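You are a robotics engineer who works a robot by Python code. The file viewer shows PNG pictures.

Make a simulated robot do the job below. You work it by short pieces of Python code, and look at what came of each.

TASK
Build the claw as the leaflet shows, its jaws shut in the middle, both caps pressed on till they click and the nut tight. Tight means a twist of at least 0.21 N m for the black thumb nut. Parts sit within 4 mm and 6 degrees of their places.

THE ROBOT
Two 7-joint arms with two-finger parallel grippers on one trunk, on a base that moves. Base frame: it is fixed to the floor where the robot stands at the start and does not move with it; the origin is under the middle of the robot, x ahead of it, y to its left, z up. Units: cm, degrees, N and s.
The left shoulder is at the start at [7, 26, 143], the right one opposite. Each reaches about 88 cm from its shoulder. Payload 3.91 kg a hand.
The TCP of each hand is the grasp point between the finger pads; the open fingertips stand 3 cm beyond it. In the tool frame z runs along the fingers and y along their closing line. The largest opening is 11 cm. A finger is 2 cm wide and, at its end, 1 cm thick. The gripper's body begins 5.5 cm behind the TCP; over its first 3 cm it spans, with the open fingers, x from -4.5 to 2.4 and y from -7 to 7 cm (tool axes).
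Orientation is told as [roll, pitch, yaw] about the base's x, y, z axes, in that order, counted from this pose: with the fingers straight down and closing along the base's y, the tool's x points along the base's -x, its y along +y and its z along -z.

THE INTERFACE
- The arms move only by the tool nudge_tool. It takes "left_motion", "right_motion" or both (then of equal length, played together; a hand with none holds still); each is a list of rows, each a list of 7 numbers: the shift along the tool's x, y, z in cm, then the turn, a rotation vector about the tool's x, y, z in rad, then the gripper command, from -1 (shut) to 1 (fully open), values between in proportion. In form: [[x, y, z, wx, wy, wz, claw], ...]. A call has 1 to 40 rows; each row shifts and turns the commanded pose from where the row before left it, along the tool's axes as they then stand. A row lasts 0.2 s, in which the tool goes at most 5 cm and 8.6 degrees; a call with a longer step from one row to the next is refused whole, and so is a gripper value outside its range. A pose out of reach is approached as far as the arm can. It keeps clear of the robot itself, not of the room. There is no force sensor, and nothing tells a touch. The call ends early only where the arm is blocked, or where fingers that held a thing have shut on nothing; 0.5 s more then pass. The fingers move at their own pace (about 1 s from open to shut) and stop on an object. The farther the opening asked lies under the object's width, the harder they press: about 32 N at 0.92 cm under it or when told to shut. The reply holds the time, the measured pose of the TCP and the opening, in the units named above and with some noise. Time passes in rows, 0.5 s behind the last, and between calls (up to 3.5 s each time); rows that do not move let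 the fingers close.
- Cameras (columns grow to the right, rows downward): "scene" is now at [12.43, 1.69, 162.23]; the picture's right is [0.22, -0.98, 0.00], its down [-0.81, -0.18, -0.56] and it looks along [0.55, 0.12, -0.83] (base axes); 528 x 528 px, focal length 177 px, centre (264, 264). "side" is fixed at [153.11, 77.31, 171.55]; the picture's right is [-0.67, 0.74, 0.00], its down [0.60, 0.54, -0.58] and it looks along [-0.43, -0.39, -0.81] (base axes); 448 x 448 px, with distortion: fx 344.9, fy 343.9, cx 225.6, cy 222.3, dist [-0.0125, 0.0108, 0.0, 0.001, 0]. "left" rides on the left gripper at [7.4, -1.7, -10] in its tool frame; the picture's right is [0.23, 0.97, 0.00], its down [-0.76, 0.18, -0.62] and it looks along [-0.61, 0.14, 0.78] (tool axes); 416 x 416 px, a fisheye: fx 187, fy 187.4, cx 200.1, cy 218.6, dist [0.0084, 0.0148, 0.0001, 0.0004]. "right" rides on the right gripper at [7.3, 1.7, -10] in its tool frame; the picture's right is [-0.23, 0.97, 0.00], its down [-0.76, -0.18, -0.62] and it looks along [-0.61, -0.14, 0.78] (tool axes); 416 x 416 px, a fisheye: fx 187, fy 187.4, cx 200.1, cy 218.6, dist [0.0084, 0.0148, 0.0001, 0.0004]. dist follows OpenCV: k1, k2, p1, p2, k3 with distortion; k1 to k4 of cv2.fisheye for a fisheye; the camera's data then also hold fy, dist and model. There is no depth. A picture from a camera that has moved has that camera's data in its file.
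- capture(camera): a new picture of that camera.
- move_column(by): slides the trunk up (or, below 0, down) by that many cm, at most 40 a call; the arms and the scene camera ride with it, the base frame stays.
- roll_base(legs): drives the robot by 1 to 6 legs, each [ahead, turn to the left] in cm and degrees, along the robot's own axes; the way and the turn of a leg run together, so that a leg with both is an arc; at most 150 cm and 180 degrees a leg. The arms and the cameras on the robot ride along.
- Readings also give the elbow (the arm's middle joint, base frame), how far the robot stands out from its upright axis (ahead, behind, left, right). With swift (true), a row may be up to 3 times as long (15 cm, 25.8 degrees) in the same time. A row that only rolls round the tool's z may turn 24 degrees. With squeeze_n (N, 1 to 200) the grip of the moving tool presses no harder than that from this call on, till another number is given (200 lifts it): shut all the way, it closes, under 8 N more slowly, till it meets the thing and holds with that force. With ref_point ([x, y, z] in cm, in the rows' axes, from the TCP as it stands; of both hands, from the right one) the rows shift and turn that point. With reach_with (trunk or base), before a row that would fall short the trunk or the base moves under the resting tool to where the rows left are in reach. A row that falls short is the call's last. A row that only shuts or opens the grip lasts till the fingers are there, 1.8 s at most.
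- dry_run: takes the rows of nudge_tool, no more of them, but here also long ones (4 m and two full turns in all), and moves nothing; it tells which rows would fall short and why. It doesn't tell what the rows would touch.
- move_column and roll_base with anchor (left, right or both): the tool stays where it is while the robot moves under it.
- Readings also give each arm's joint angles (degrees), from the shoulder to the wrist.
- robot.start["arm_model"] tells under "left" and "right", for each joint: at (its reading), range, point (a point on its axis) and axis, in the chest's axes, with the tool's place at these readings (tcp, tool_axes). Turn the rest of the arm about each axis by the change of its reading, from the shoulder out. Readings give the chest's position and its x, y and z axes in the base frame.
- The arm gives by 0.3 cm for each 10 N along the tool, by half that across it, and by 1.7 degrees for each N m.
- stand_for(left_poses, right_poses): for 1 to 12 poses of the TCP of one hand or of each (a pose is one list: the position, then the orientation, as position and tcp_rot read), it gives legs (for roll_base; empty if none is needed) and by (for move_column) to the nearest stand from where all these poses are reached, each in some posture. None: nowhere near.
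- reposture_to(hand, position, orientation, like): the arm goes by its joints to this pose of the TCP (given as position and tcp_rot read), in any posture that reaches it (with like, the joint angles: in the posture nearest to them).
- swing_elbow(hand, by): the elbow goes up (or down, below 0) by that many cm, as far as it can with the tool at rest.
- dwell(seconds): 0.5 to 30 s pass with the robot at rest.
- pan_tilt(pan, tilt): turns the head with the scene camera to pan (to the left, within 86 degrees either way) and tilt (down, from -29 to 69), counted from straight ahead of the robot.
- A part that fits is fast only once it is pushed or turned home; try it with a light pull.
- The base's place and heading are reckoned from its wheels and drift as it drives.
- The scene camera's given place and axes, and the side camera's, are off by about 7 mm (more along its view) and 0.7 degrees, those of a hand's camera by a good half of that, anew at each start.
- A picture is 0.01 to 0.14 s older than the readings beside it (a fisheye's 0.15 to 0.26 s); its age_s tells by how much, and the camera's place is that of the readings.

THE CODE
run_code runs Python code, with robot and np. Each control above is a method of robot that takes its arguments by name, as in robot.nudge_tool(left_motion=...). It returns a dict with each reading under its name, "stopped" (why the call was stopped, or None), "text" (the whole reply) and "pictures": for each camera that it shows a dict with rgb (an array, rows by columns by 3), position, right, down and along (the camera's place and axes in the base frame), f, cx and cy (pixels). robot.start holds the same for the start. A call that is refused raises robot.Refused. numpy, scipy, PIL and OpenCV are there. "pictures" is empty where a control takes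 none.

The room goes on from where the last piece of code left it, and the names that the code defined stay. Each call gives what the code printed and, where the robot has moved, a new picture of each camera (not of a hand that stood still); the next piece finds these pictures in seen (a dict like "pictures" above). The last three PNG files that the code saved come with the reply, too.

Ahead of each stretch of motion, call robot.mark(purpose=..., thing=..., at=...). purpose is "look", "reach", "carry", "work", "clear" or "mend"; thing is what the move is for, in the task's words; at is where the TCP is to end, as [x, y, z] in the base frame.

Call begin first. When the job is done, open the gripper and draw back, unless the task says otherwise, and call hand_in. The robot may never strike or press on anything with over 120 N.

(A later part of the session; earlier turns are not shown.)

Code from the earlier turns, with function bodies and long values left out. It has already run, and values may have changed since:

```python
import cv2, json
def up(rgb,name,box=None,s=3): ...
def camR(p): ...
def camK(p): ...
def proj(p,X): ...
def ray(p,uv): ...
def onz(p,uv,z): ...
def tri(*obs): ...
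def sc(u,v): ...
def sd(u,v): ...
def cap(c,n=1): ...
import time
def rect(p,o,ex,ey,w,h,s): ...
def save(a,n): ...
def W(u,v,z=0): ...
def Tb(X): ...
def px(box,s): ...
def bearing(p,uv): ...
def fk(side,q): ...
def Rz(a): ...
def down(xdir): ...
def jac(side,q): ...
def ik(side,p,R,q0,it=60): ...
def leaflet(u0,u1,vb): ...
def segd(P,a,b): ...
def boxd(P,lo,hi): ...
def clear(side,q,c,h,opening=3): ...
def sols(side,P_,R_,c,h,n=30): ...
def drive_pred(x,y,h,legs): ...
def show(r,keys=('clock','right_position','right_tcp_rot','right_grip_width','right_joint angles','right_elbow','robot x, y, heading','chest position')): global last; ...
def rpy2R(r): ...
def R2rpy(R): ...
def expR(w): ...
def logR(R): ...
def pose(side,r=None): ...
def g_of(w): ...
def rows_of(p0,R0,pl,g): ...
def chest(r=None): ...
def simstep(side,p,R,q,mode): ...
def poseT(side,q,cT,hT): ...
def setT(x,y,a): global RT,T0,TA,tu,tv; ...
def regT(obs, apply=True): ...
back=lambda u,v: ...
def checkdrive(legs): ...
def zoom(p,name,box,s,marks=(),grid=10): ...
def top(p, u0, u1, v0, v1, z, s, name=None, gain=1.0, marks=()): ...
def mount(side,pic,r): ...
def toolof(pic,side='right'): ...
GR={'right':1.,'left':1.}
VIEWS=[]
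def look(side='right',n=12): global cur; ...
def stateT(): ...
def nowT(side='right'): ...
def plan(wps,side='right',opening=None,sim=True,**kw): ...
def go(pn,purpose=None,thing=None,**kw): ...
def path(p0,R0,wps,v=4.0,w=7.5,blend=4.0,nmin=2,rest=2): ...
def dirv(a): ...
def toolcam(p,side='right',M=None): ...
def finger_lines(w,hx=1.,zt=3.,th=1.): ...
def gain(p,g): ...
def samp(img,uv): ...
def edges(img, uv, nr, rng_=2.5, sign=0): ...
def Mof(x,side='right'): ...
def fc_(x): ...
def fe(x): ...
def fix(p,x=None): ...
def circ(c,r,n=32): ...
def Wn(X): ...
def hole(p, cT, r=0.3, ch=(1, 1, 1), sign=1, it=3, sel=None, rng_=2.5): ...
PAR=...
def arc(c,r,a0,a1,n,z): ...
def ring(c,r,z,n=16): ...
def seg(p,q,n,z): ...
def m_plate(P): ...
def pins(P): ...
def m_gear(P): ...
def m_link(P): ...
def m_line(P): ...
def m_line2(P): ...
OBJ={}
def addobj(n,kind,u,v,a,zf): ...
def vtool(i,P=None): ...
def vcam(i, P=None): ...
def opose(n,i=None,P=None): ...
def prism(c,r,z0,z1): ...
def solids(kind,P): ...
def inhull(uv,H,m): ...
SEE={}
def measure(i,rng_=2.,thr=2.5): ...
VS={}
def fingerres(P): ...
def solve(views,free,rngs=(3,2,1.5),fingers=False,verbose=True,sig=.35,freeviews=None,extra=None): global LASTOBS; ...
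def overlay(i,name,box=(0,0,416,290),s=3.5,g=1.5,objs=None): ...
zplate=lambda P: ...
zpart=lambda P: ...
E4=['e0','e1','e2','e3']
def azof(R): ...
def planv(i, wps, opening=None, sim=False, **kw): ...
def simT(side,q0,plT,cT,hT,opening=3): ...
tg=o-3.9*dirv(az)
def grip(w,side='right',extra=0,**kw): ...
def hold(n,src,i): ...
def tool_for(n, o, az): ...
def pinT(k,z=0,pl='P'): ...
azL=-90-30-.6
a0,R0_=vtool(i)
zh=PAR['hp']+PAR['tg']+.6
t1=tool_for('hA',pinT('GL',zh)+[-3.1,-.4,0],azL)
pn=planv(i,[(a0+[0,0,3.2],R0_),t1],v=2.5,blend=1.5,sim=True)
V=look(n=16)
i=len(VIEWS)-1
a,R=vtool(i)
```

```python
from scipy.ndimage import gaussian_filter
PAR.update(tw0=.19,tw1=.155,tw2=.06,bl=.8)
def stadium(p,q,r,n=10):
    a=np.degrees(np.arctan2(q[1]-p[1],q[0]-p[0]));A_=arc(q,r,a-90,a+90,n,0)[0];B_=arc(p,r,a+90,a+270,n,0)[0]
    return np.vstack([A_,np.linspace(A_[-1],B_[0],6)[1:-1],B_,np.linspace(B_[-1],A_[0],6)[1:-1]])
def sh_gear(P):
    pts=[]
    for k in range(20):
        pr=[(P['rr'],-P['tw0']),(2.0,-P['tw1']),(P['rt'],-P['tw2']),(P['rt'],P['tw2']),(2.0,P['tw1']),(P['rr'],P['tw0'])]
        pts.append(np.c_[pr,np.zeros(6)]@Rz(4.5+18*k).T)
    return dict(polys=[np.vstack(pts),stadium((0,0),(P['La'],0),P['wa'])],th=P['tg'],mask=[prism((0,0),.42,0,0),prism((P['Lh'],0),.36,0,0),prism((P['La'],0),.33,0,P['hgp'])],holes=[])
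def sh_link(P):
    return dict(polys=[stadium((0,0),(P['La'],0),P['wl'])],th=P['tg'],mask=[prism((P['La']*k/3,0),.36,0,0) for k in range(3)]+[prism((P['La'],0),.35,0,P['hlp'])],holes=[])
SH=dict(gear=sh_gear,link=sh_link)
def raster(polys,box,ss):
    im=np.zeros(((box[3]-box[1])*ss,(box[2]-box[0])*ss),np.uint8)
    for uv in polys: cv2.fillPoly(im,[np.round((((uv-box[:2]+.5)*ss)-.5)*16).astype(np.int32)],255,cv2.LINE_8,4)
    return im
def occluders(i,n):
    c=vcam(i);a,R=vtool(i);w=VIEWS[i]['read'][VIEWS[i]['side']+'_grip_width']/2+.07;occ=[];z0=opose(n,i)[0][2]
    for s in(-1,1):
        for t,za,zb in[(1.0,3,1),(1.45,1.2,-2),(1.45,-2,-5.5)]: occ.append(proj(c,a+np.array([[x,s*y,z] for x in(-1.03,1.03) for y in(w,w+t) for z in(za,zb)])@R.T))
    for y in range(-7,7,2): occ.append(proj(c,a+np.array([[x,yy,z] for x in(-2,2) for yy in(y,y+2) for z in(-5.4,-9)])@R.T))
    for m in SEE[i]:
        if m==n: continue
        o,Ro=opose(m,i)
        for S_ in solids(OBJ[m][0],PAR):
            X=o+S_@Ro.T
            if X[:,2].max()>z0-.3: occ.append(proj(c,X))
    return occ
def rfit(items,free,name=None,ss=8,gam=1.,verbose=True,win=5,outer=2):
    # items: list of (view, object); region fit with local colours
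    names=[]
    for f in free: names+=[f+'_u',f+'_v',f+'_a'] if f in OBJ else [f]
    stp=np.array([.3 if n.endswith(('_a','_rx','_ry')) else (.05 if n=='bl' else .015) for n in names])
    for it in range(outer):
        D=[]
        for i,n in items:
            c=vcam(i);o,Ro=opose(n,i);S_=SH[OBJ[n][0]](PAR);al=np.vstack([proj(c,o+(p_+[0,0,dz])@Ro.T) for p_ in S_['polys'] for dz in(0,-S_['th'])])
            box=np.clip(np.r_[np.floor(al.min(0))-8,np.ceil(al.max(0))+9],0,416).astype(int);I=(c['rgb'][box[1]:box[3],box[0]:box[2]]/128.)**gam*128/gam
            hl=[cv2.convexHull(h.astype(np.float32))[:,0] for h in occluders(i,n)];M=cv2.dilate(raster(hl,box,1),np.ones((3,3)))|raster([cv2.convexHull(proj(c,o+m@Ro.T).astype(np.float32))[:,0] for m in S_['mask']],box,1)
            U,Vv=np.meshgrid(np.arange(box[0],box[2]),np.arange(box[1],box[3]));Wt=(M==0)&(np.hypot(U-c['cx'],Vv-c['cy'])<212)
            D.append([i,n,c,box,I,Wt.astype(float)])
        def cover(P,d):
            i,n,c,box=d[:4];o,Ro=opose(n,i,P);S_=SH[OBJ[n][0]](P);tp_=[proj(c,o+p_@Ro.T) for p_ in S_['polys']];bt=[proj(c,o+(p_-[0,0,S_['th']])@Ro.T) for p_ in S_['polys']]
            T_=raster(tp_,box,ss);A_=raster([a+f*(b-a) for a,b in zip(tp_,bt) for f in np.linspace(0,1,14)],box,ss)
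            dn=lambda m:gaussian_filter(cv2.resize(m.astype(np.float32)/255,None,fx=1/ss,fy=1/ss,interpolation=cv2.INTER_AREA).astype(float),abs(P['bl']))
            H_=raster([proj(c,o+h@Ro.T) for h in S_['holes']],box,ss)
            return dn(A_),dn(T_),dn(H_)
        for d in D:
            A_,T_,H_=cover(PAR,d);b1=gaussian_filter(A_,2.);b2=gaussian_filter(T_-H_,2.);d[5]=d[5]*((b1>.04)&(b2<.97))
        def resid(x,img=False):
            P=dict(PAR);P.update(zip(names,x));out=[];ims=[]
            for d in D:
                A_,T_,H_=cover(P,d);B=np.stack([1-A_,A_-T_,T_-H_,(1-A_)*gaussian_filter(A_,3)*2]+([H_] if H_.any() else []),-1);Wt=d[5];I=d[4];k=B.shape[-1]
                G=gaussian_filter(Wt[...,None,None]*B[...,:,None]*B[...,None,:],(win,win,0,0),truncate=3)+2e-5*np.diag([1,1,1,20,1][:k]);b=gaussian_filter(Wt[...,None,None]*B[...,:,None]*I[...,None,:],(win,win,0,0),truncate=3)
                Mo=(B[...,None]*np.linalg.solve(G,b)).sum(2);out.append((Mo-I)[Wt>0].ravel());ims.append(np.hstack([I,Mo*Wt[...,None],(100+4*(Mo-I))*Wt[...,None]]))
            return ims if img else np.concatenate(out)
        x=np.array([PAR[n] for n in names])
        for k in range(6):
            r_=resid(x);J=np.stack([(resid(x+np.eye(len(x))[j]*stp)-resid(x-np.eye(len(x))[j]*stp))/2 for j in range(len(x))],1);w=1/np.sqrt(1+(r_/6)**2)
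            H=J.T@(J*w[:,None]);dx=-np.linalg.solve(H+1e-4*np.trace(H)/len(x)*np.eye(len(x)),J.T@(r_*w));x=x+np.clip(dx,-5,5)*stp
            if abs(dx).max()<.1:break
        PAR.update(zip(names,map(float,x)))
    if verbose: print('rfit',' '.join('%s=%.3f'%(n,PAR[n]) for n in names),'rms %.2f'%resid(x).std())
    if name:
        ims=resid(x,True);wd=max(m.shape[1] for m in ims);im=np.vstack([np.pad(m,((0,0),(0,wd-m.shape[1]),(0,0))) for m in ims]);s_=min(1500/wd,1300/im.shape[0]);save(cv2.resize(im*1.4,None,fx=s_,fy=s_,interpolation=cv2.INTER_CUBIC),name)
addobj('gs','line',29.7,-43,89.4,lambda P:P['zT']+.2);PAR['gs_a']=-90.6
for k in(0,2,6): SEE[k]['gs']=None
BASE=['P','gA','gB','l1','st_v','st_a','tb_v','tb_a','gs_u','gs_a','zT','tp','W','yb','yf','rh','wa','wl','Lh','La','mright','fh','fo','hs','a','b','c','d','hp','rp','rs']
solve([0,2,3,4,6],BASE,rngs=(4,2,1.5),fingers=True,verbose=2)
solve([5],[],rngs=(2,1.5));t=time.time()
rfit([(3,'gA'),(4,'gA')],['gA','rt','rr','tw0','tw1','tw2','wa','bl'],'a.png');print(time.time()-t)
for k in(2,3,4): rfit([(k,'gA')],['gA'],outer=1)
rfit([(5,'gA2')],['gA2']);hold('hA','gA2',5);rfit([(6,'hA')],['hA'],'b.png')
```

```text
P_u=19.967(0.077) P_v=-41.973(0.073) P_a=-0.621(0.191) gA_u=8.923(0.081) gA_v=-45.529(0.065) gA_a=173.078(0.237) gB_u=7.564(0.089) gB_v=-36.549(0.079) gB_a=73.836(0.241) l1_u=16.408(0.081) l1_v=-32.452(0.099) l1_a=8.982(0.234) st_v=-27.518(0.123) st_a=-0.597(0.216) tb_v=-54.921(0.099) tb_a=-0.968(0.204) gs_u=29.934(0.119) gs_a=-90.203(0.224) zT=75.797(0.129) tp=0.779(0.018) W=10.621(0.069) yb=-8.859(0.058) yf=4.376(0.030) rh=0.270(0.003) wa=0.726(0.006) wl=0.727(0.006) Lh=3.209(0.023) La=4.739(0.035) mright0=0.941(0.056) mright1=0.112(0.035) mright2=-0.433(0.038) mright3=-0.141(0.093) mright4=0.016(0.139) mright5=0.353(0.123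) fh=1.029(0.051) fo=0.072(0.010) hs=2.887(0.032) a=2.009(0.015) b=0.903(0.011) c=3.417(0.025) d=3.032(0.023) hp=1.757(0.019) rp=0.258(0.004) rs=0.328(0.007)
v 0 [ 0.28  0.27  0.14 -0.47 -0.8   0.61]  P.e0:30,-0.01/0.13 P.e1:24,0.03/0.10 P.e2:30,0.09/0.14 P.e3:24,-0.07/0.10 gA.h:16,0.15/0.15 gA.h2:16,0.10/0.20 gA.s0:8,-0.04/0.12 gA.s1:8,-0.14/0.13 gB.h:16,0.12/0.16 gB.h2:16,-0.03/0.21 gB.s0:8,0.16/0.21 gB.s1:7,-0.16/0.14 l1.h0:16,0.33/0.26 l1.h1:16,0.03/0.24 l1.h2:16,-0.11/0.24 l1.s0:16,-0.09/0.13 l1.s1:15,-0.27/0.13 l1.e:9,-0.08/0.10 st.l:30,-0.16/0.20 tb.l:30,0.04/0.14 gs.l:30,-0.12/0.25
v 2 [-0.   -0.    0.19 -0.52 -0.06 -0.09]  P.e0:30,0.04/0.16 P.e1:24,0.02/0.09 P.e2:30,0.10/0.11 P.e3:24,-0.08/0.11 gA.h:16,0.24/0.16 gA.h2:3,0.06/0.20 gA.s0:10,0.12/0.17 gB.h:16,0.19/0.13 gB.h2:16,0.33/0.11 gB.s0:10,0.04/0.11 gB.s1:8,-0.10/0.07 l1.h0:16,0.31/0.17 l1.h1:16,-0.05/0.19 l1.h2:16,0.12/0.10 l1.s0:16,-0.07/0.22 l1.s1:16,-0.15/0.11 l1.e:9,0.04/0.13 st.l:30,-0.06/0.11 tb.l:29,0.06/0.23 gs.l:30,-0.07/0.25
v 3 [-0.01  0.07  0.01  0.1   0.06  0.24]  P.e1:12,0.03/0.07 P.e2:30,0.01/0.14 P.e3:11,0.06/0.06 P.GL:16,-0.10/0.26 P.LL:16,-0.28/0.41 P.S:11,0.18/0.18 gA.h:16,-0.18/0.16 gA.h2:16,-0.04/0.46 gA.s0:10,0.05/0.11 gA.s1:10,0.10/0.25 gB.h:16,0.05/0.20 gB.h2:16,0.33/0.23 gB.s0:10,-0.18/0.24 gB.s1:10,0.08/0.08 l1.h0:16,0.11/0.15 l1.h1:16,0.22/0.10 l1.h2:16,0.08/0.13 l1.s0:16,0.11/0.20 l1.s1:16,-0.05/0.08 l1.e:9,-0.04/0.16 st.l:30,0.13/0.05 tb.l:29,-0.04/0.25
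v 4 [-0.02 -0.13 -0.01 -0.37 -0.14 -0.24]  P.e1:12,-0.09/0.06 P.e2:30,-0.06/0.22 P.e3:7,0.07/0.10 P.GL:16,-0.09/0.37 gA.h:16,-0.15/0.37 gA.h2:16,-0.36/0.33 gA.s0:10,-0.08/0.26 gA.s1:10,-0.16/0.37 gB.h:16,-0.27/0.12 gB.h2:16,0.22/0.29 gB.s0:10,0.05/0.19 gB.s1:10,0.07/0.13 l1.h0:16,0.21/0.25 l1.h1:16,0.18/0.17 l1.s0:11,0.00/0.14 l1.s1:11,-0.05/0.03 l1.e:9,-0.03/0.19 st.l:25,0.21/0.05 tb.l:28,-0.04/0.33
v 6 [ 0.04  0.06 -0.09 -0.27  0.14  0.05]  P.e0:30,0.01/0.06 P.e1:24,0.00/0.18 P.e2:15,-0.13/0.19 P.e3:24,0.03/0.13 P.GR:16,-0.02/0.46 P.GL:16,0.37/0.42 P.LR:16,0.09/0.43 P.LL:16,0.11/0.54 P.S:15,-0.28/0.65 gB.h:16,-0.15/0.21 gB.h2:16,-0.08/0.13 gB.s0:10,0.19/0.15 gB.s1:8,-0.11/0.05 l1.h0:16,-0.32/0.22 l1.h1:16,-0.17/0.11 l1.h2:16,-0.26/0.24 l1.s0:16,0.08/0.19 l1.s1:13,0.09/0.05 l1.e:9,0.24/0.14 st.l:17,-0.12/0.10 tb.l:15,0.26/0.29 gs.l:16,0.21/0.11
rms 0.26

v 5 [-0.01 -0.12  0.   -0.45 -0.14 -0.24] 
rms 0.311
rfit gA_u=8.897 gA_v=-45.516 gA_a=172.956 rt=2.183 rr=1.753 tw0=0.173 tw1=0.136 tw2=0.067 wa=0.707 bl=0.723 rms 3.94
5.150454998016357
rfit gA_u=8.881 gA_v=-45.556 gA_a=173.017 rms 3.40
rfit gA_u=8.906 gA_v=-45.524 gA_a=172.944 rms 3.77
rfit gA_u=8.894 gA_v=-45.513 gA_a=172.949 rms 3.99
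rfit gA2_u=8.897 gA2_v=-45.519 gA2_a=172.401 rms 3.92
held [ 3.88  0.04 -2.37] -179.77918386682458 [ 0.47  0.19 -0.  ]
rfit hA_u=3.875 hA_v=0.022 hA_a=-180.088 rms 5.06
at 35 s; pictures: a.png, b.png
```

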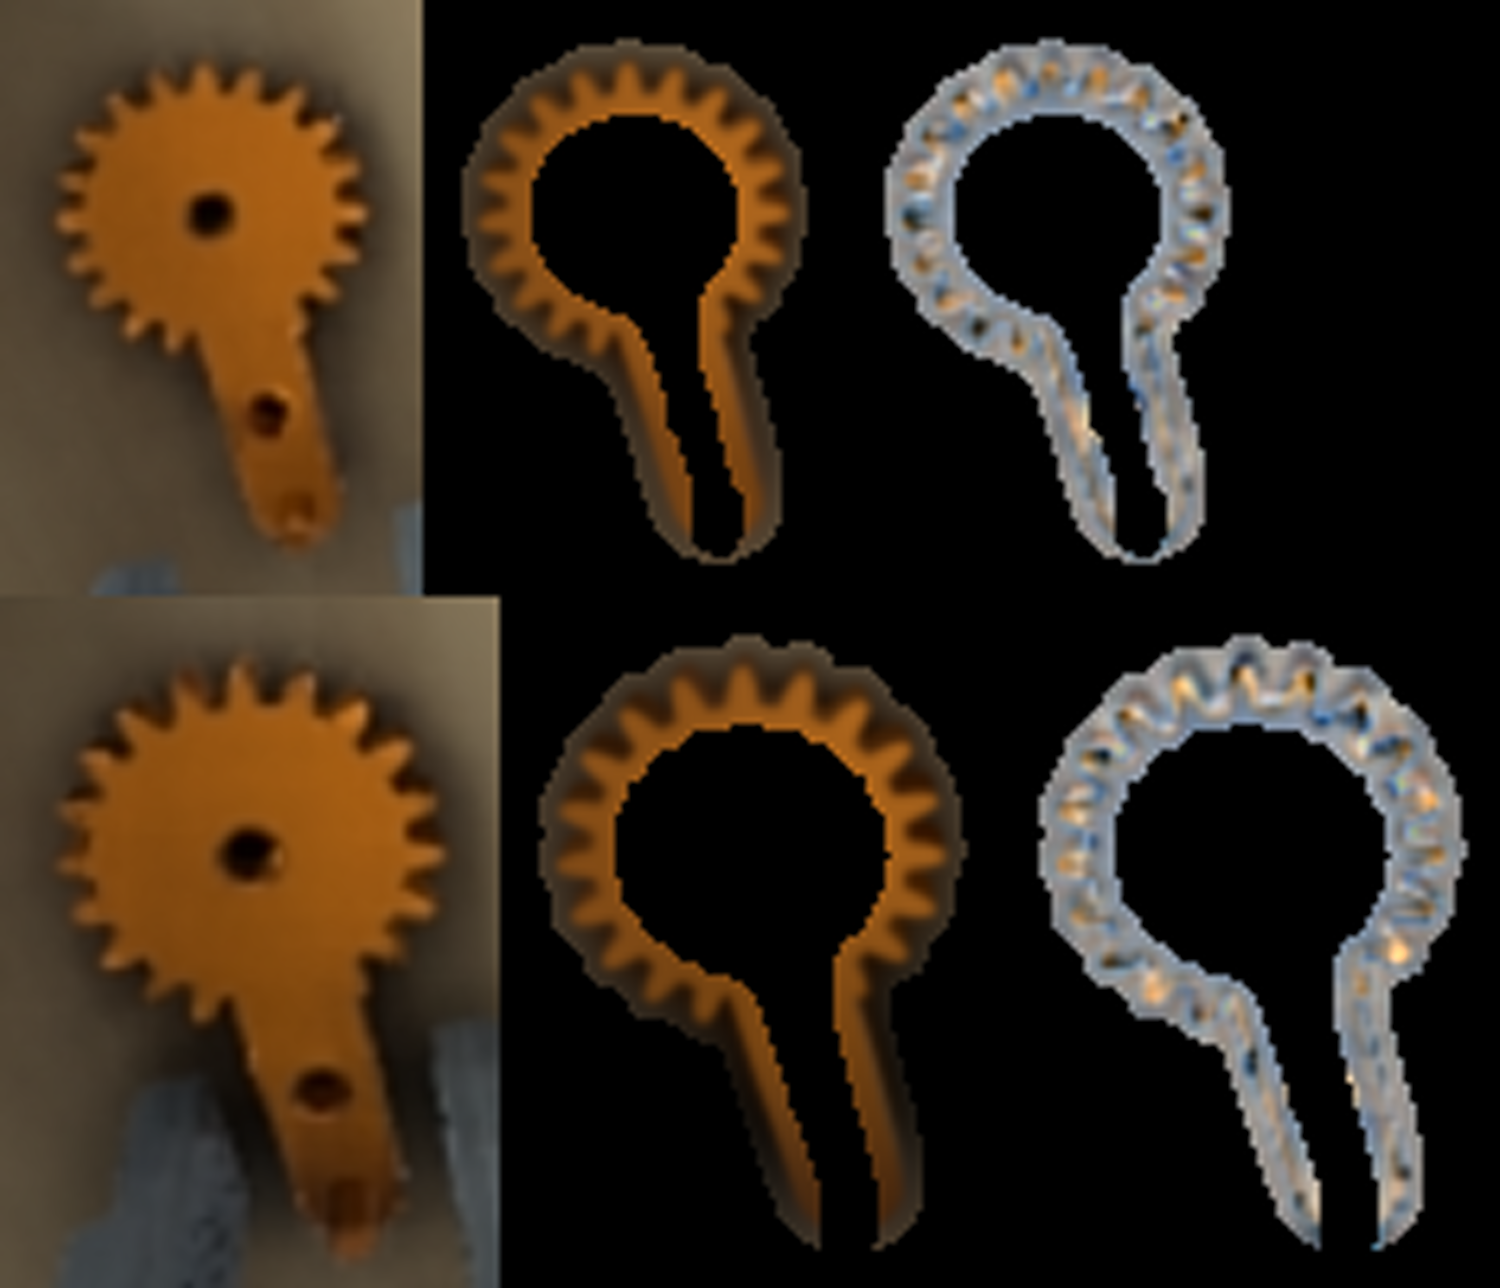

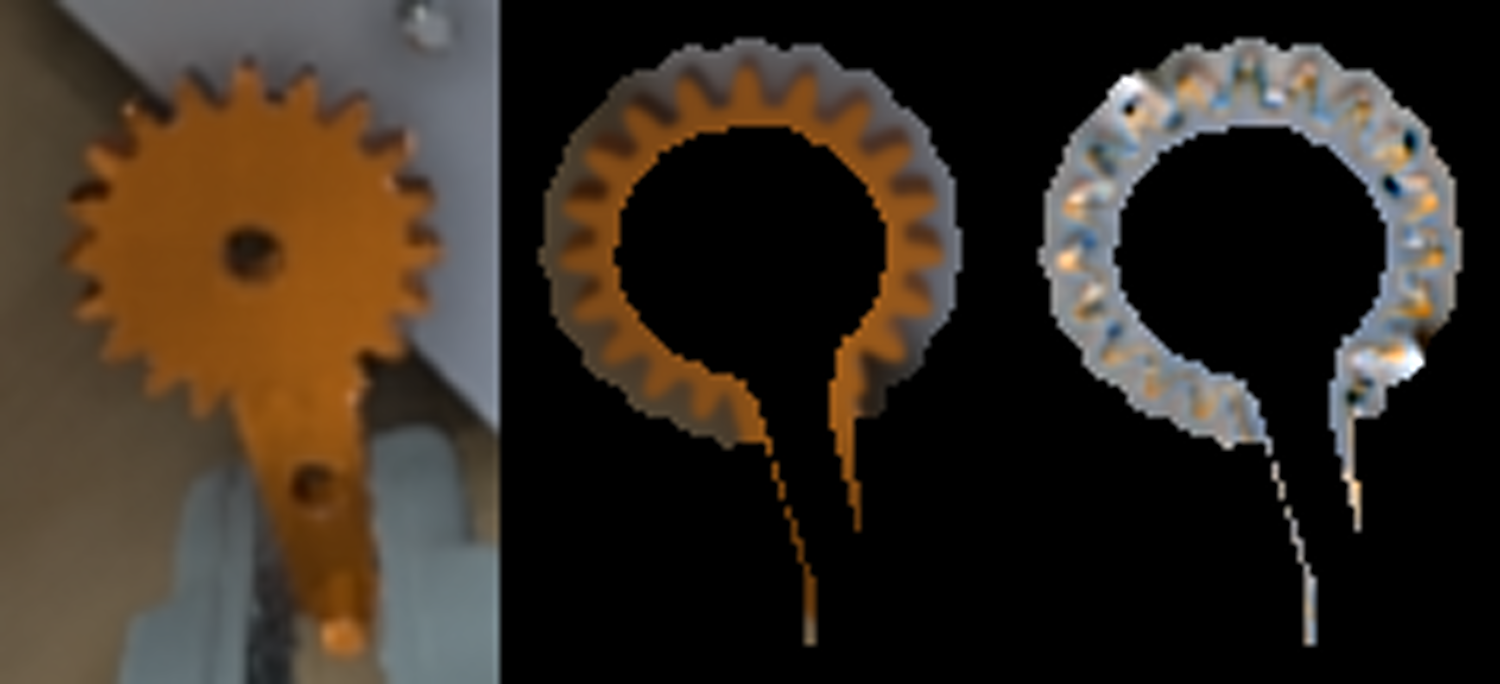

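```python
def err(n,i,o,az=None):
    p,R=opose(n,i);print('ERR',n,(p-o).round(3).tolist(),'yaw %.2f'%azof(R),'tilt',np.degrees(R[:2,2]))
t1=tool_for('hA',pinT('GL',PAR['hp']+PAR['tg']+.3),azL)
go(planv(i,[t1],v=1.5),'carry','first orange gear');V=look(n=16);i=len(VIEWS)-1
SEE[i]={'P':None,'hA':[],'gB':None,'l1':None,'st':None,'tb':None,'gs':None};VS[i]=(.12,.12,.1,.3,.3,.3)
solve([i],[],rngs=(5,2.5,1.5),verbose=2);rfit([(i,'hA')],['hA'],outer=1)
a,R=vtool(i);print(a-t1[0],np.degrees(logR(R@t1[1].T)));err('hA',i,pinT('GL',PAR['hp']+PAR['tg']))
overlay(i,'a.png',(90,50,310,250),6);
```

```text
clock 36.6 
right_position [66.48, -2.38, 81.91] ('T', array([ 16.04, -45.45,  81.91]))
right_grip_width 1.29 
right_joint angles [18.6, 92.8, -111.4, 76.0, 3.4, 17.2, -150.3] 
right_elbow [62.47, 9.05, 129.61] ('T', array([ 17.19, -33.39, 129.61]))
chest position [30.9, 64.53, 131.02] ('T', array([ 11.81,  30.22, 131.02]))
target [ 15.99 -45.3   81.79]
view 7 tool T [ 16.07 -45.37  81.84] tilt/az [0.54 0.65] 59.46 mount [ 7.42  1.71 -9.89]

v 7 [-0.05  0.06 -0.03 -0.41  0.05 -0.06]  P.e0:30,0.05/0.09 P.e1:24,-0.18/0.13 P.e2:7,-0.04/0.19 P.e3:23,0.07/0.15 P.GR:16,0.21/0.45 P.LR:16,0.14/0.42 P.LL:12,0.47/0.57 P.S:12,0.33/0.49 gB.h:16,-0.09/0.24 gB.h2:16,0.25/0.17 gB.s0:10,0.00/0.12 gB.s1:8,-0.16/0.07 l1.h0:16,-0.32/0.16 l1.h1:16,-0.14/0.23 l1.h2:16,-0.34/0.21 l1.s0:16,0.24/0.21 l1.s1:16,0.00/0.08 l1.e:9,0.12/0.12 st.l:24,-0.21/0.12 tb.l:5,0.36/0.17 gs.l:27,-0.01/0.36
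rms 0.33
rfit hA_u=3.867 hA_v=0.018 hA_a=-180.108 rms 4.40
[ 0.02 -0.02  0.02] [ 0.32  0.01 -0.08]
ERR hA [0.026, -0.015, 0.342] yaw -120.70 tilt [ 0.01 -0.32]
at 37 s; pictures: scene, right, side, a.png
```

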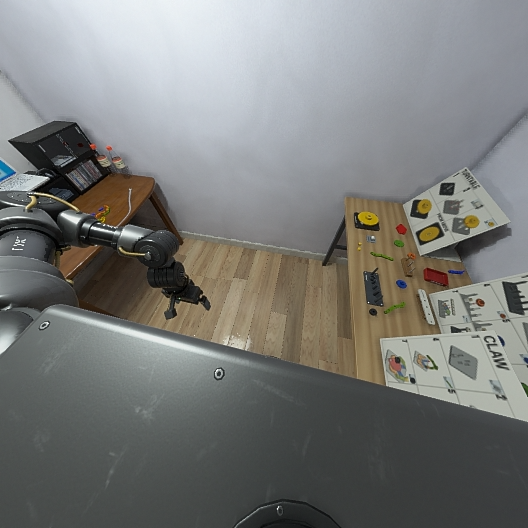

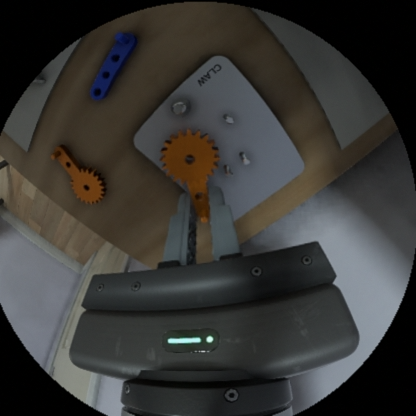

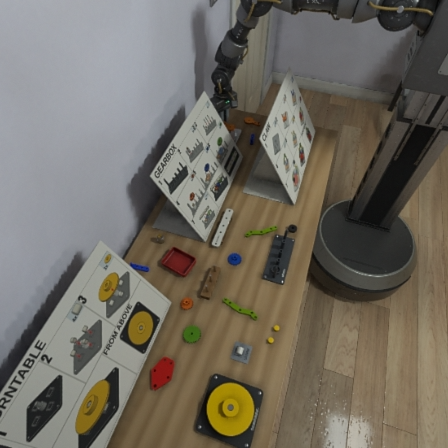

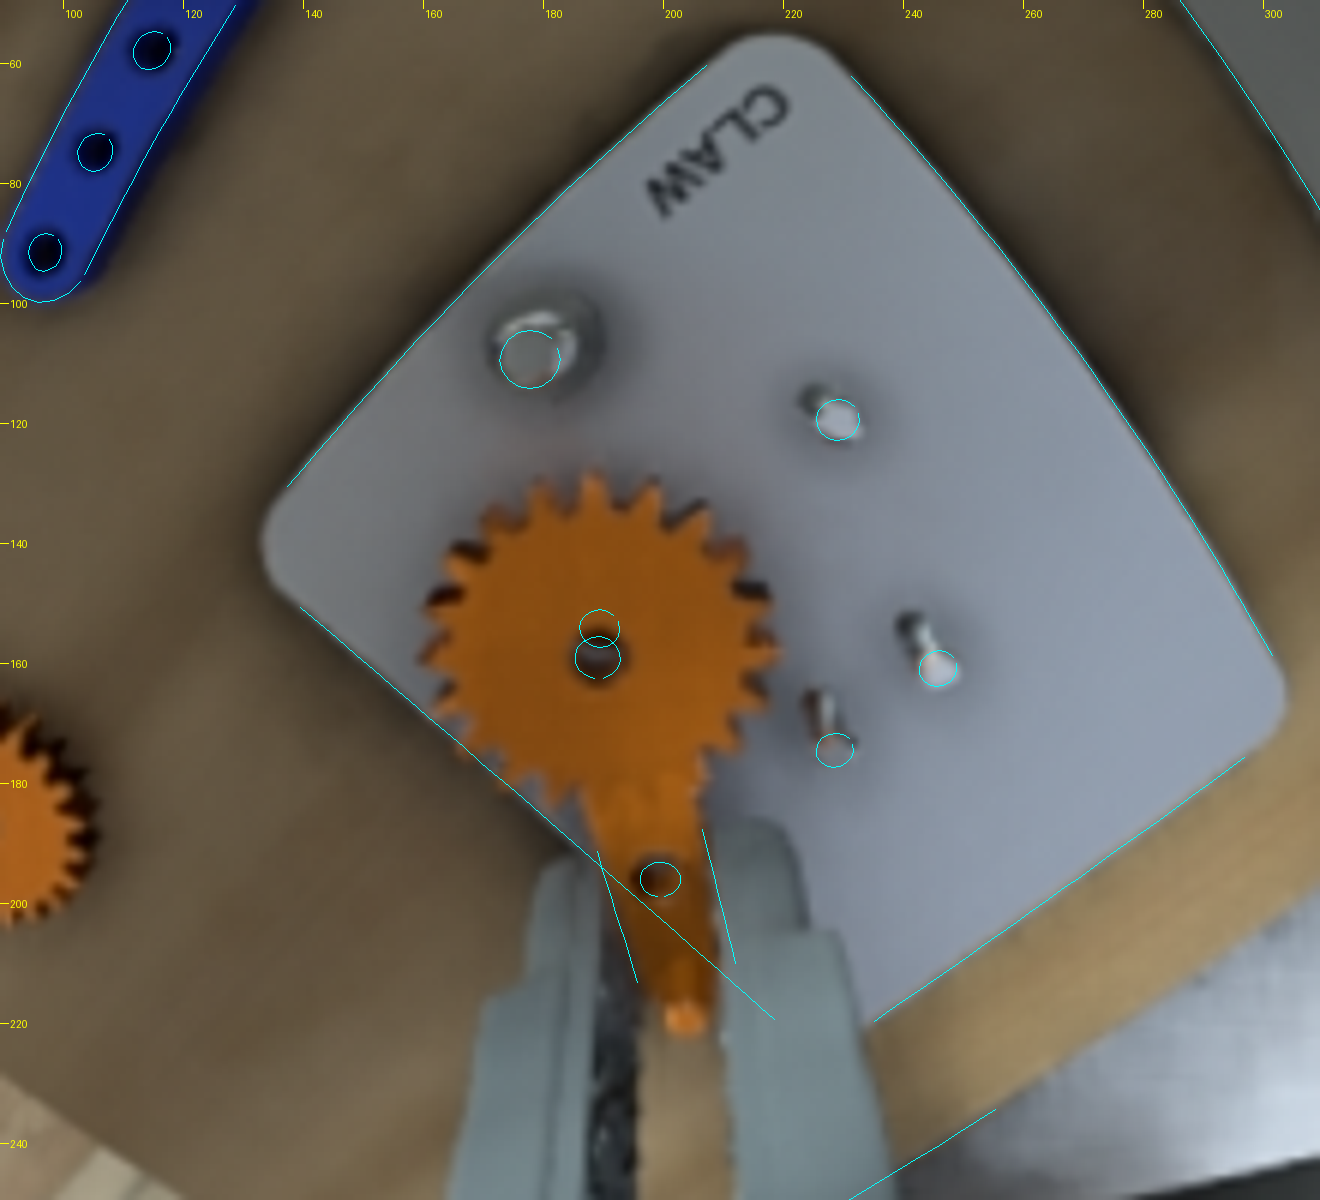

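```python
def step(wps,purpose=None,thing=None,see=None,fitfree=(),rf=(),rngs=(5,2.5,1.5),opening=None,vb=1,**kw):
    global i,V
    j=i;pn=planv(j,wps,opening=opening,**kw);go(pn,purpose,thing);V=look(pn['side'],16);i=len(VIEWS)-1
    SEE[i]=dict(see if see is not None else SEE[j]);VS[i]=(.12,.12,.1,.3,.3,.3)
    a,R=vtool(i);d=np.r_[pn['pl'][-1][0]-a,np.degrees(logR(pn['pl'][-1][1]@R.T))]
    if np.linalg.norm(d[:3])<.45:
        for k in range(6): PAR['v%d_%d'%(i,k)]=d[k]
    if any(v is None or len(v) for v in SEE[i].values()): solve([i],list(fitfree),rngs=rngs,verbose=vb)
    a,R=vtool(i);print('fit-cmd',(a-pn['pl'][-1][0]).round(3).tolist(),np.degrees(logR(R@pn['pl'][-1][1].T)))
    for n in rf: rfit([(i,n)],[n],outer=1)
z0=PAR['hp']+PAR['tg']
step([tool_for('hA',pinT('GL',z0+.17),azL),tool_for('hA',pinT('GL',z0-.3),azL)],'carry','first orange gear',rf=['hA'],v=.2,blend=.01)
err('hA',i,pinT('GL',z0));zoom(gain(V,1.5),'a.png',(130,90,270,230),7);
```

```text
clock 38.1 
right_position [66.44, -2.39, 81.1] ('T', array([ 16.  , -45.44,  81.1 ]))
right_grip_width 1.29 
right_joint angles [18.2, 91.8, -111.8, 75.4, 4.4, 16.3, -149.7] 
right_elbow [62.77, 8.54, 129.18] ('T', array([ 17.25, -33.98, 129.18]))
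chest position [30.88, 64.55, 131.02] ('T', array([ 11.8 ,  30.24, 131.02]))
target [ 15.99 -45.29  81.19]
view 8 tool T [ 16.12 -45.43  81.04] tilt/az [0.73 0.  ] 59.48 mount [ 7.42  1.78 -9.9 ]

v 8 [-0.13  0.11  0.   -0.19  0.15 -0.05] 
rms 0.297
fit-cmd [0.003, -0.029, -0.143] [-0.11 -0.07 -0.08]
rfit hA_u=3.867 hA_v=0.013 hA_a=-180.097 rms 4.30
ERR hA [0.015, -0.039, -0.447] yaw -120.67 tilt [-0.07  0.11]
at 38 s; pictures: scene, right, side, a.png
```

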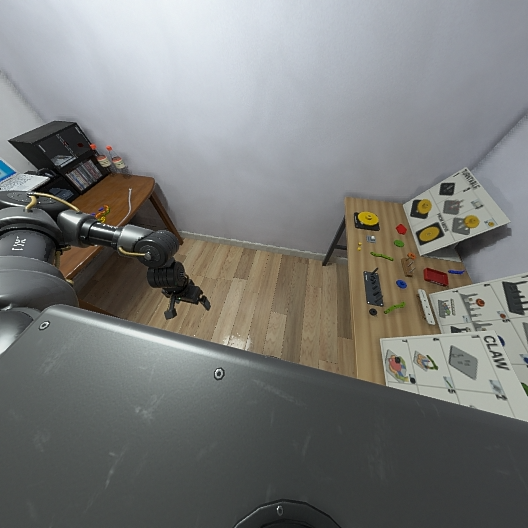

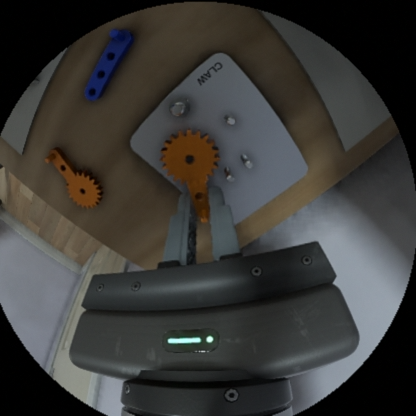

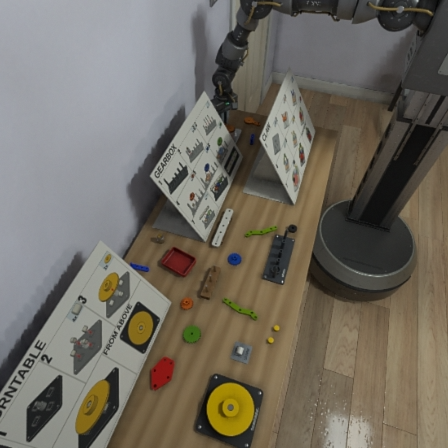

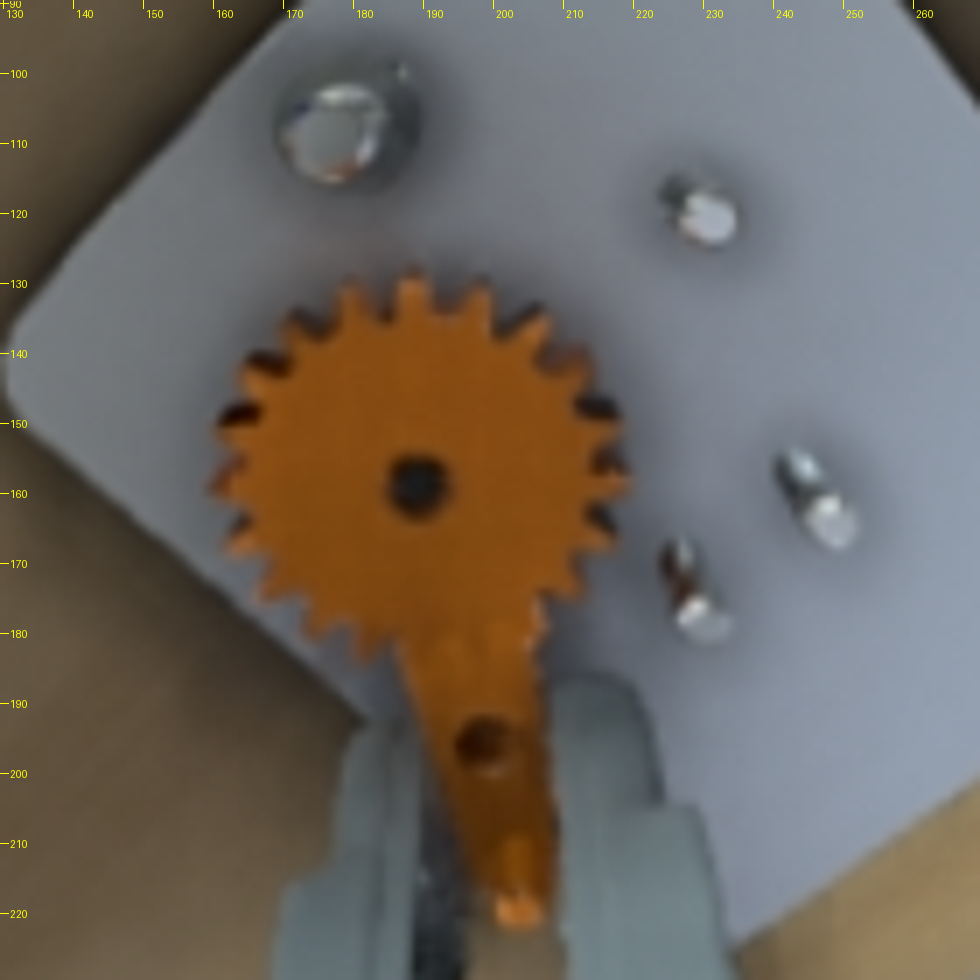

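```python
dr=np.array([-3.2,1.0,0]);pL=pinT('GL',PAR['tg']+.1)
addobj('P1','plate',PAR['P_u']-.3,PAR['P_v']+.1,PAR['P_a'],zplate)
S_=dict(SEE[i]);del S_['P'];S_['P1']=None
step([tool_for('hA',pL,azL),tool_for('hA',pL+dr*.13,azL)],'carry','first orange gear',see=S_,fitfree=['P1'],rf=['hA'],v=.4,blend=.01,vb=2)
err('hA',i,pinT('GL',PAR['tg'],'P1'));overlay(i,'a.png',(90,50,310,250),6);
```

```text
clock 40.1 
right_position [65.97, -2.27, 79.89] ('T', array([ 15.62, -45.13,  79.89]))
right_grip_width 1.29 
right_joint angles [16.8, 89.8, -112.8, 73.7, 7.0, 16.0, -148.1] 
right_elbow [63.04, 8.98, 127.75] ('T', array([ 17.68, -33.69, 127.75]))
chest position [30.89, 64.46, 130.95] ('T', array([ 11.77,  30.16, 130.95]))
target [ 15.57 -45.16  79.83]
view 9 tool T [ 15.77 -45.18  79.93] tilt/az [0.74 0.07] 59.28 mount [  7.37   1.87 -10.  ]
P1_u=19.723(0.009) P1_v=-41.833(0.009) P1_a=-0.383(0.072)
v 9 [-0.11  0.04 -0.06 -0.29 -0.18 -0.15]  gB.h:16,-0.04/0.19 gB.h2:16,0.08/0.09 gB.s0:10,0.07/0.12 gB.s1:8,-0.20/0.06 l1.h0:16,-0.33/0.23 l1.h1:16,-0.23/0.16 l1.h2:16,-0.33/0.25 l1.s0:16,0.32/0.19 l1.s1:16,0.08/0.06 l1.e:9,0.11/0.12 st.l:18,-0.16/0.16 tb.l:5,0.18/0.06 gs.l:23,0.05/0.17 P1.e0:30,0.04/0.06 P1.e1:24,-0.07/0.17 P1.e2:13,0.05/0.11 P1.e3:24,-0.05/0.11 P1.GR:16,0.13/0.50 P1.GL:13,-0.84/0.15 P1.LR:16,0.17/0.54 P1.LL:13,-0.08/0.48 P1.S:13,-0.13/0.48
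rms 0.331
fit-cmd [0.091, 0.015, 0.037] [-0.14 -0.42 -0.37]
rfit hA_u=3.862 hA_v=0.007 hA_a=-180.244 rms 3.89
ERR hA [-0.039, -0.012, 0.144] yaw -121.12 tilt [-0.42  0.14]
at 40 s; pictures: scene, right, side, a.png
```

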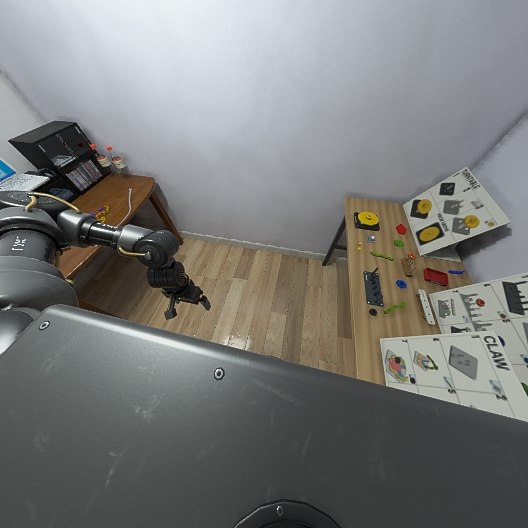

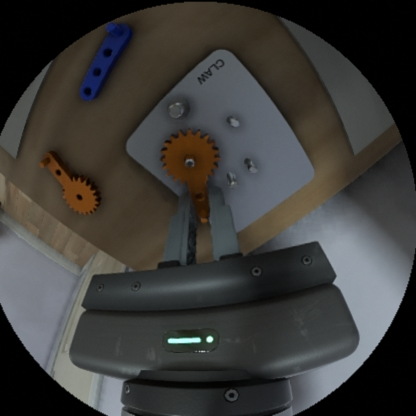

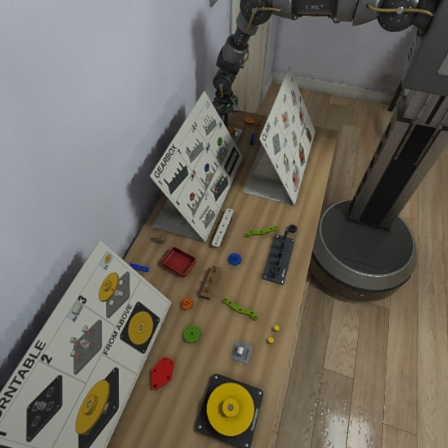

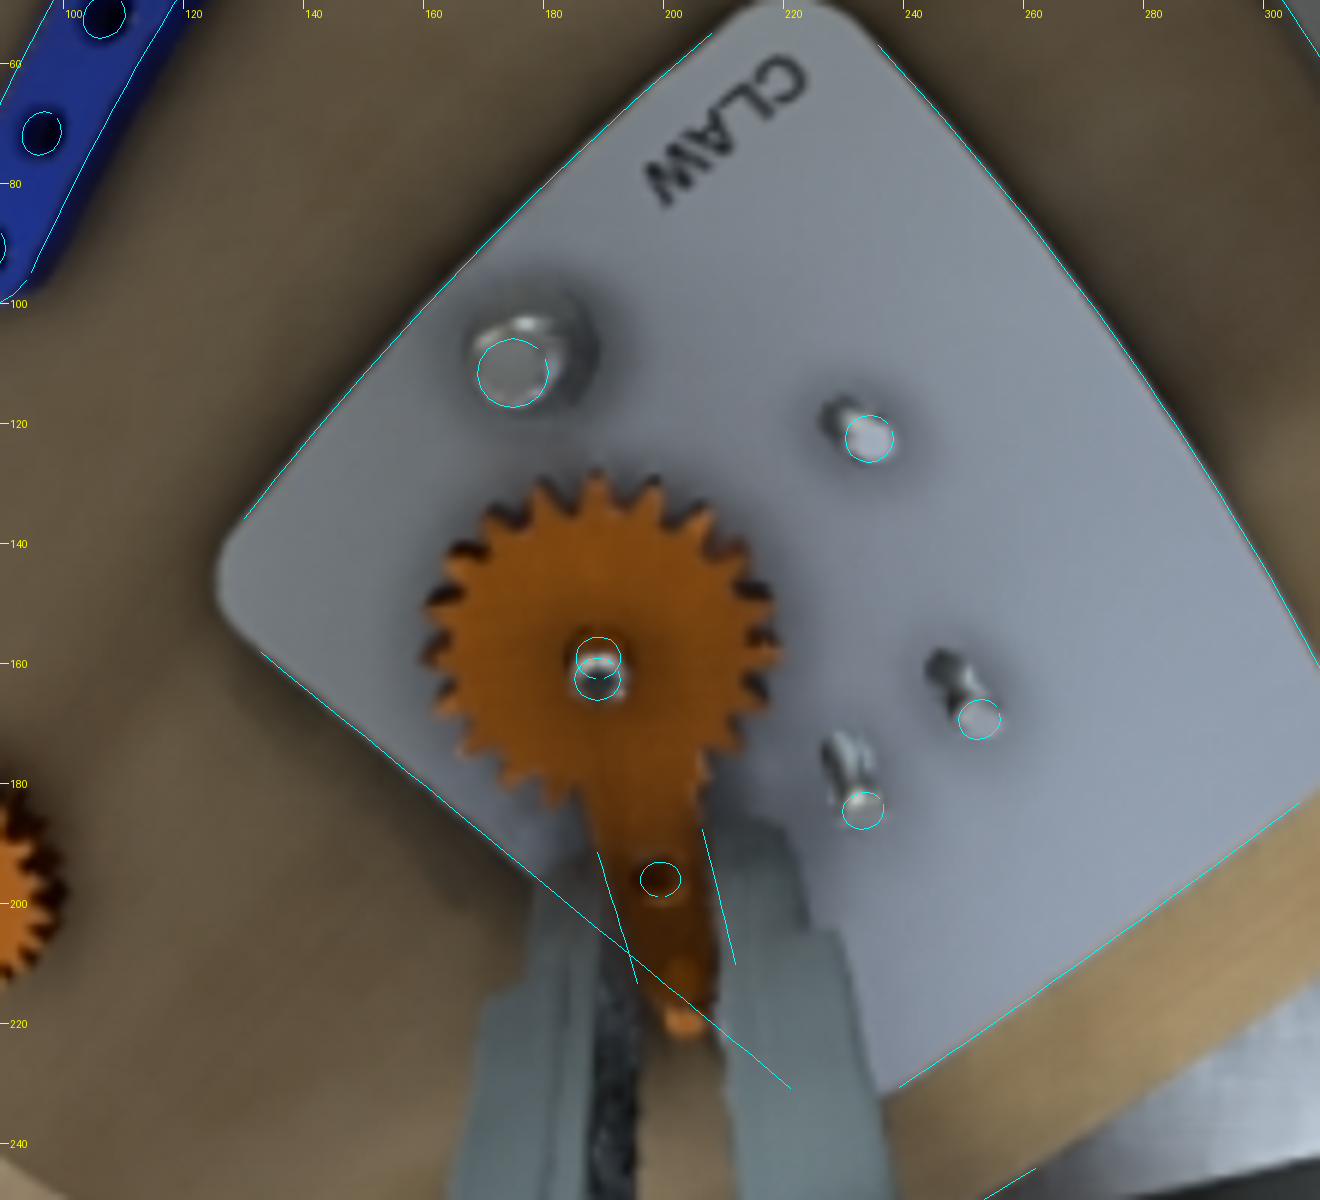

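```python
dr=np.array([-3.3,1.15,0]);azL=-128.5
PAR['P1_u'],PAR['P1_v'],PAR['P1_a']=PAR['P_u']+dr[0]+.05,PAR['P_v']+dr[1]+.12,3.
SEE[i]={k:v for k,v in SEE[i].items() if k!='P1'}
S_=dict(SEE[i]);S_['P1']=[]
step([tool_for('hA',pL+dr+[0,0,-.03],azL)],'carry',"first orange gear, with the claw's plate",see=S_,rf=['hA'],v=.6,vb=2)
overlay(i,'a.png',(30,20,350,270),4.5);
```

```text
clock 42.1 
right_position [62.29, -2.65, 79.92] ('T', array([ 12.12, -43.93,  79.92]))
right_grip_width 1.29 
right_joint angles [12.4, 89.6, -116.1, 75.7, 14.4, 13.7, -139.4] 
right_elbow [62.64, 9.01, 127.41] ('T', array([ 17.33, -33.5 , 127.41]))
chest position [30.88, 64.47, 130.95] ('T', array([ 11.76,  30.17, 130.95]))
target [ 12.25 -43.83  79.8 ]
view 10 tool T [ 12.14 -43.93  79.88] tilt/az [0.24 0.18] 52.27 mount [ 7.37  1.69 -9.91]

v 10 [ 0.03  0.08 -0.   -0.27 -0.09 -0.19]  gB.h:16,-0.12/0.14 gB.h2:16,-0.12/0.13 gB.s0:10,0.15/0.22 gB.s1:8,-0.16/0.05 l1.h0:16,-0.34/0.26 l1.h1:16,-0.40/0.12 l1.h2:16,-0.30/0.28 l1.s0:16,0.27/0.23 l1.s1:14,0.12/0.11 l1.e:9,0.18/0.13 st.l:20,-0.10/0.14 tb.l:11,0.23/0.29 gs.l:4,0.39/0.10
rms 0.299
fit-cmd [-0.083, -0.017, 0.078] [0.05 0.16 0.34]
rfit hA_u=3.859 hA_v=0.003 hA_a=-180.267 rms 3.97
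at 42 s; pictures: scene, right, side, a.png
```

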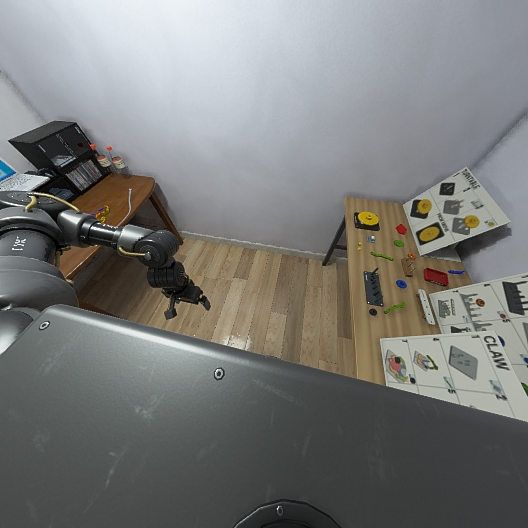

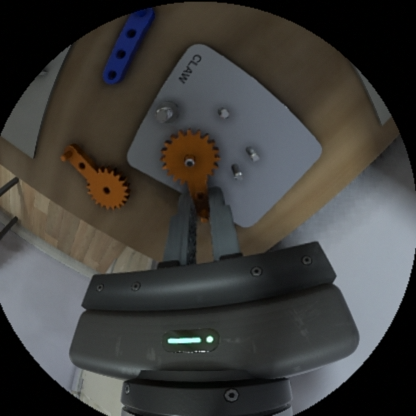

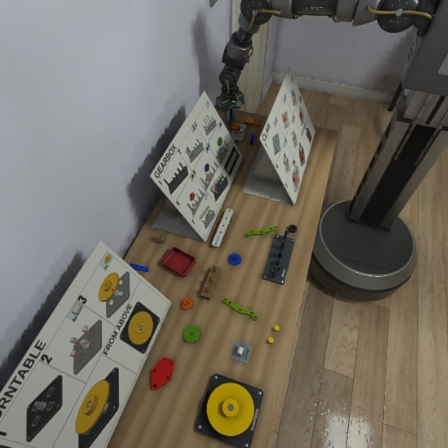

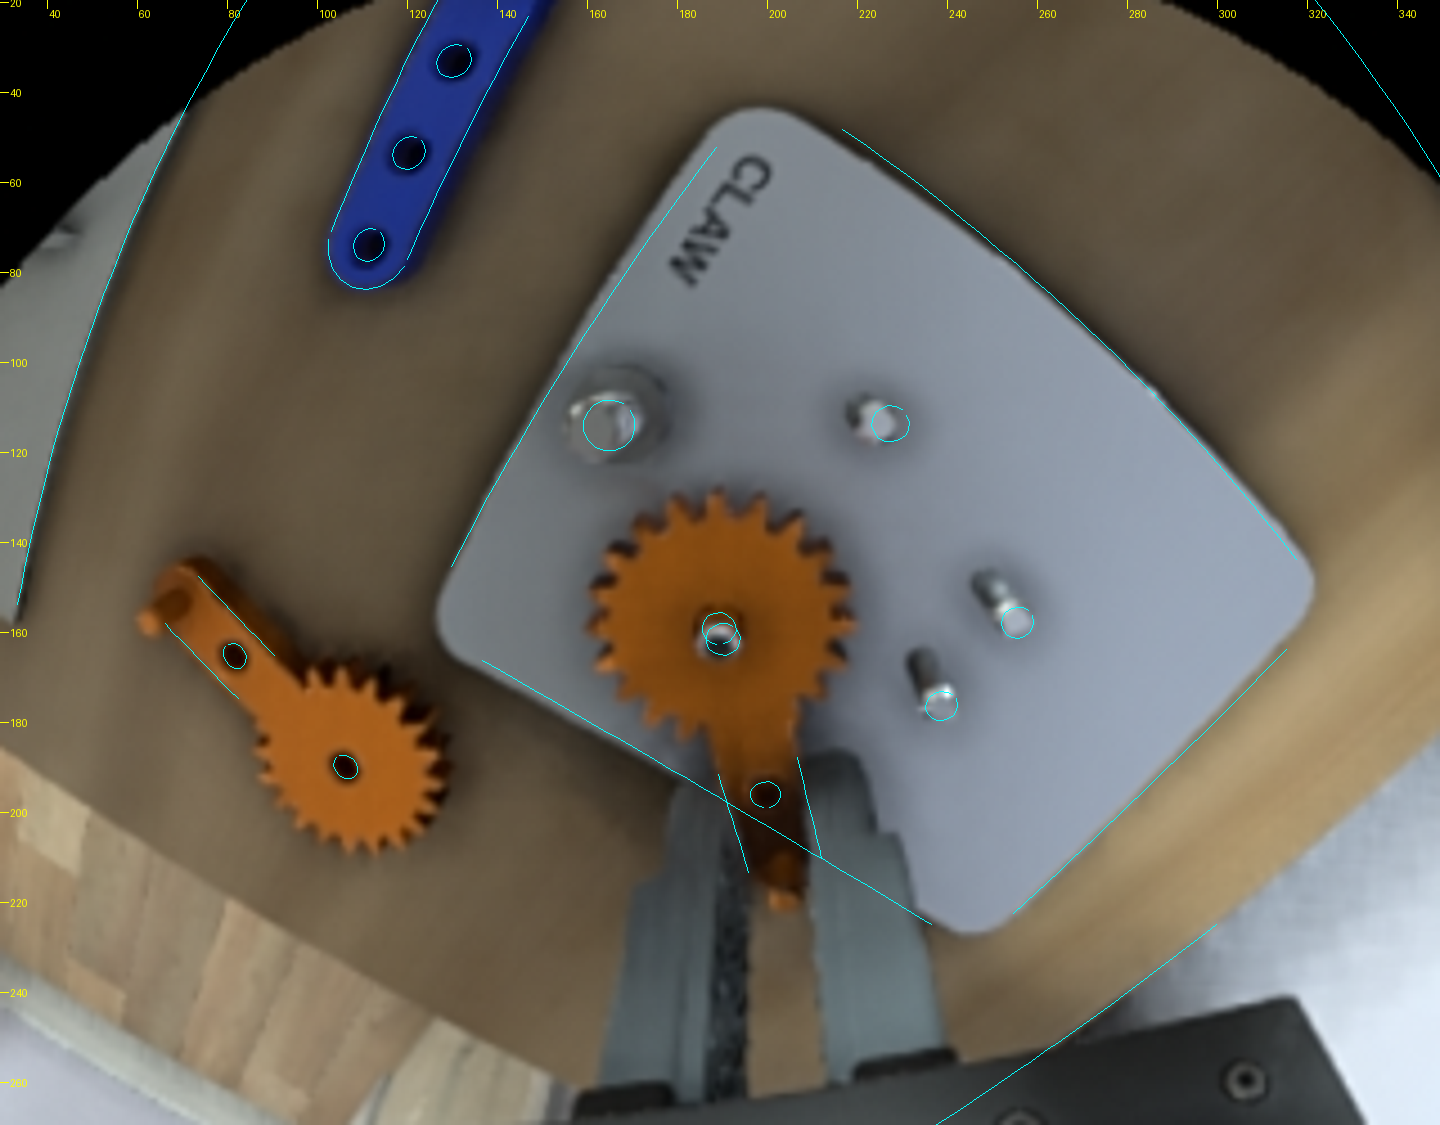

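```python
PAR['P1_a']=4.5;SEE[i]['P1']=E4+['GR','LR','LL'];solve([i],['P1'],rngs=(4,2,1.5));err('hA',i,pinT('GL',PAR['tg'],'P1'))
c0=vcam(0);print('claw top near',onz(c0,(68,239),102.2),'stand corner',onz(vcam(6),(34,127),76),'gb stand corner',onz(vcam(6),(360,131.5),76))
OB={'claw':leaflet(5.3,47.3,-8.8),'gear':leaflet(29.8,71.8,-33.2),'turn':leaflet(93.5,135.5,-35.6)}
o,_=opose('gB');azB=PAR['gB_a']-180;tgB=o-3.9*dirv(azB);tgB[2]=78.95
a0,R0_=vtool(i)
wps=[(a0+[0,0,3.5],R0_),([10,-39,84.5],-25),(tgB+[0,0,3.5],azB)]
planv(i,wps+[(tgB,azB)],opening=2.6,v=2.5,blend=1.5,sim=True);
```

```text
P1_u=16.607(0.011) P1_v=-40.614(0.008) P1_a=4.937(0.089)
v 10 [ 0.02  0.07 -0.01 -0.18 -0.21 -0.23] 
rms 0.302
ERR hA [-0.06, -0.03, 0.144] yaw -128.23 tilt [ 0.04 -0.14]
claw top near [  5.86 -23.76 102.2 ] stand corner [  5.41 -27.42  76.  ] gb stand corner [ 30.01 -52.19  76.  ]
 sim 28 [  23.   89. -134.   97.   21.   -7.   13.] el [ 17. -34. 128.] {'claw': 3.6, 'gear': 7.5, 'turn': 71.2, 'wall': 8.1} lim 13
at 42 s; pictures: none, as the robot has not moved
```

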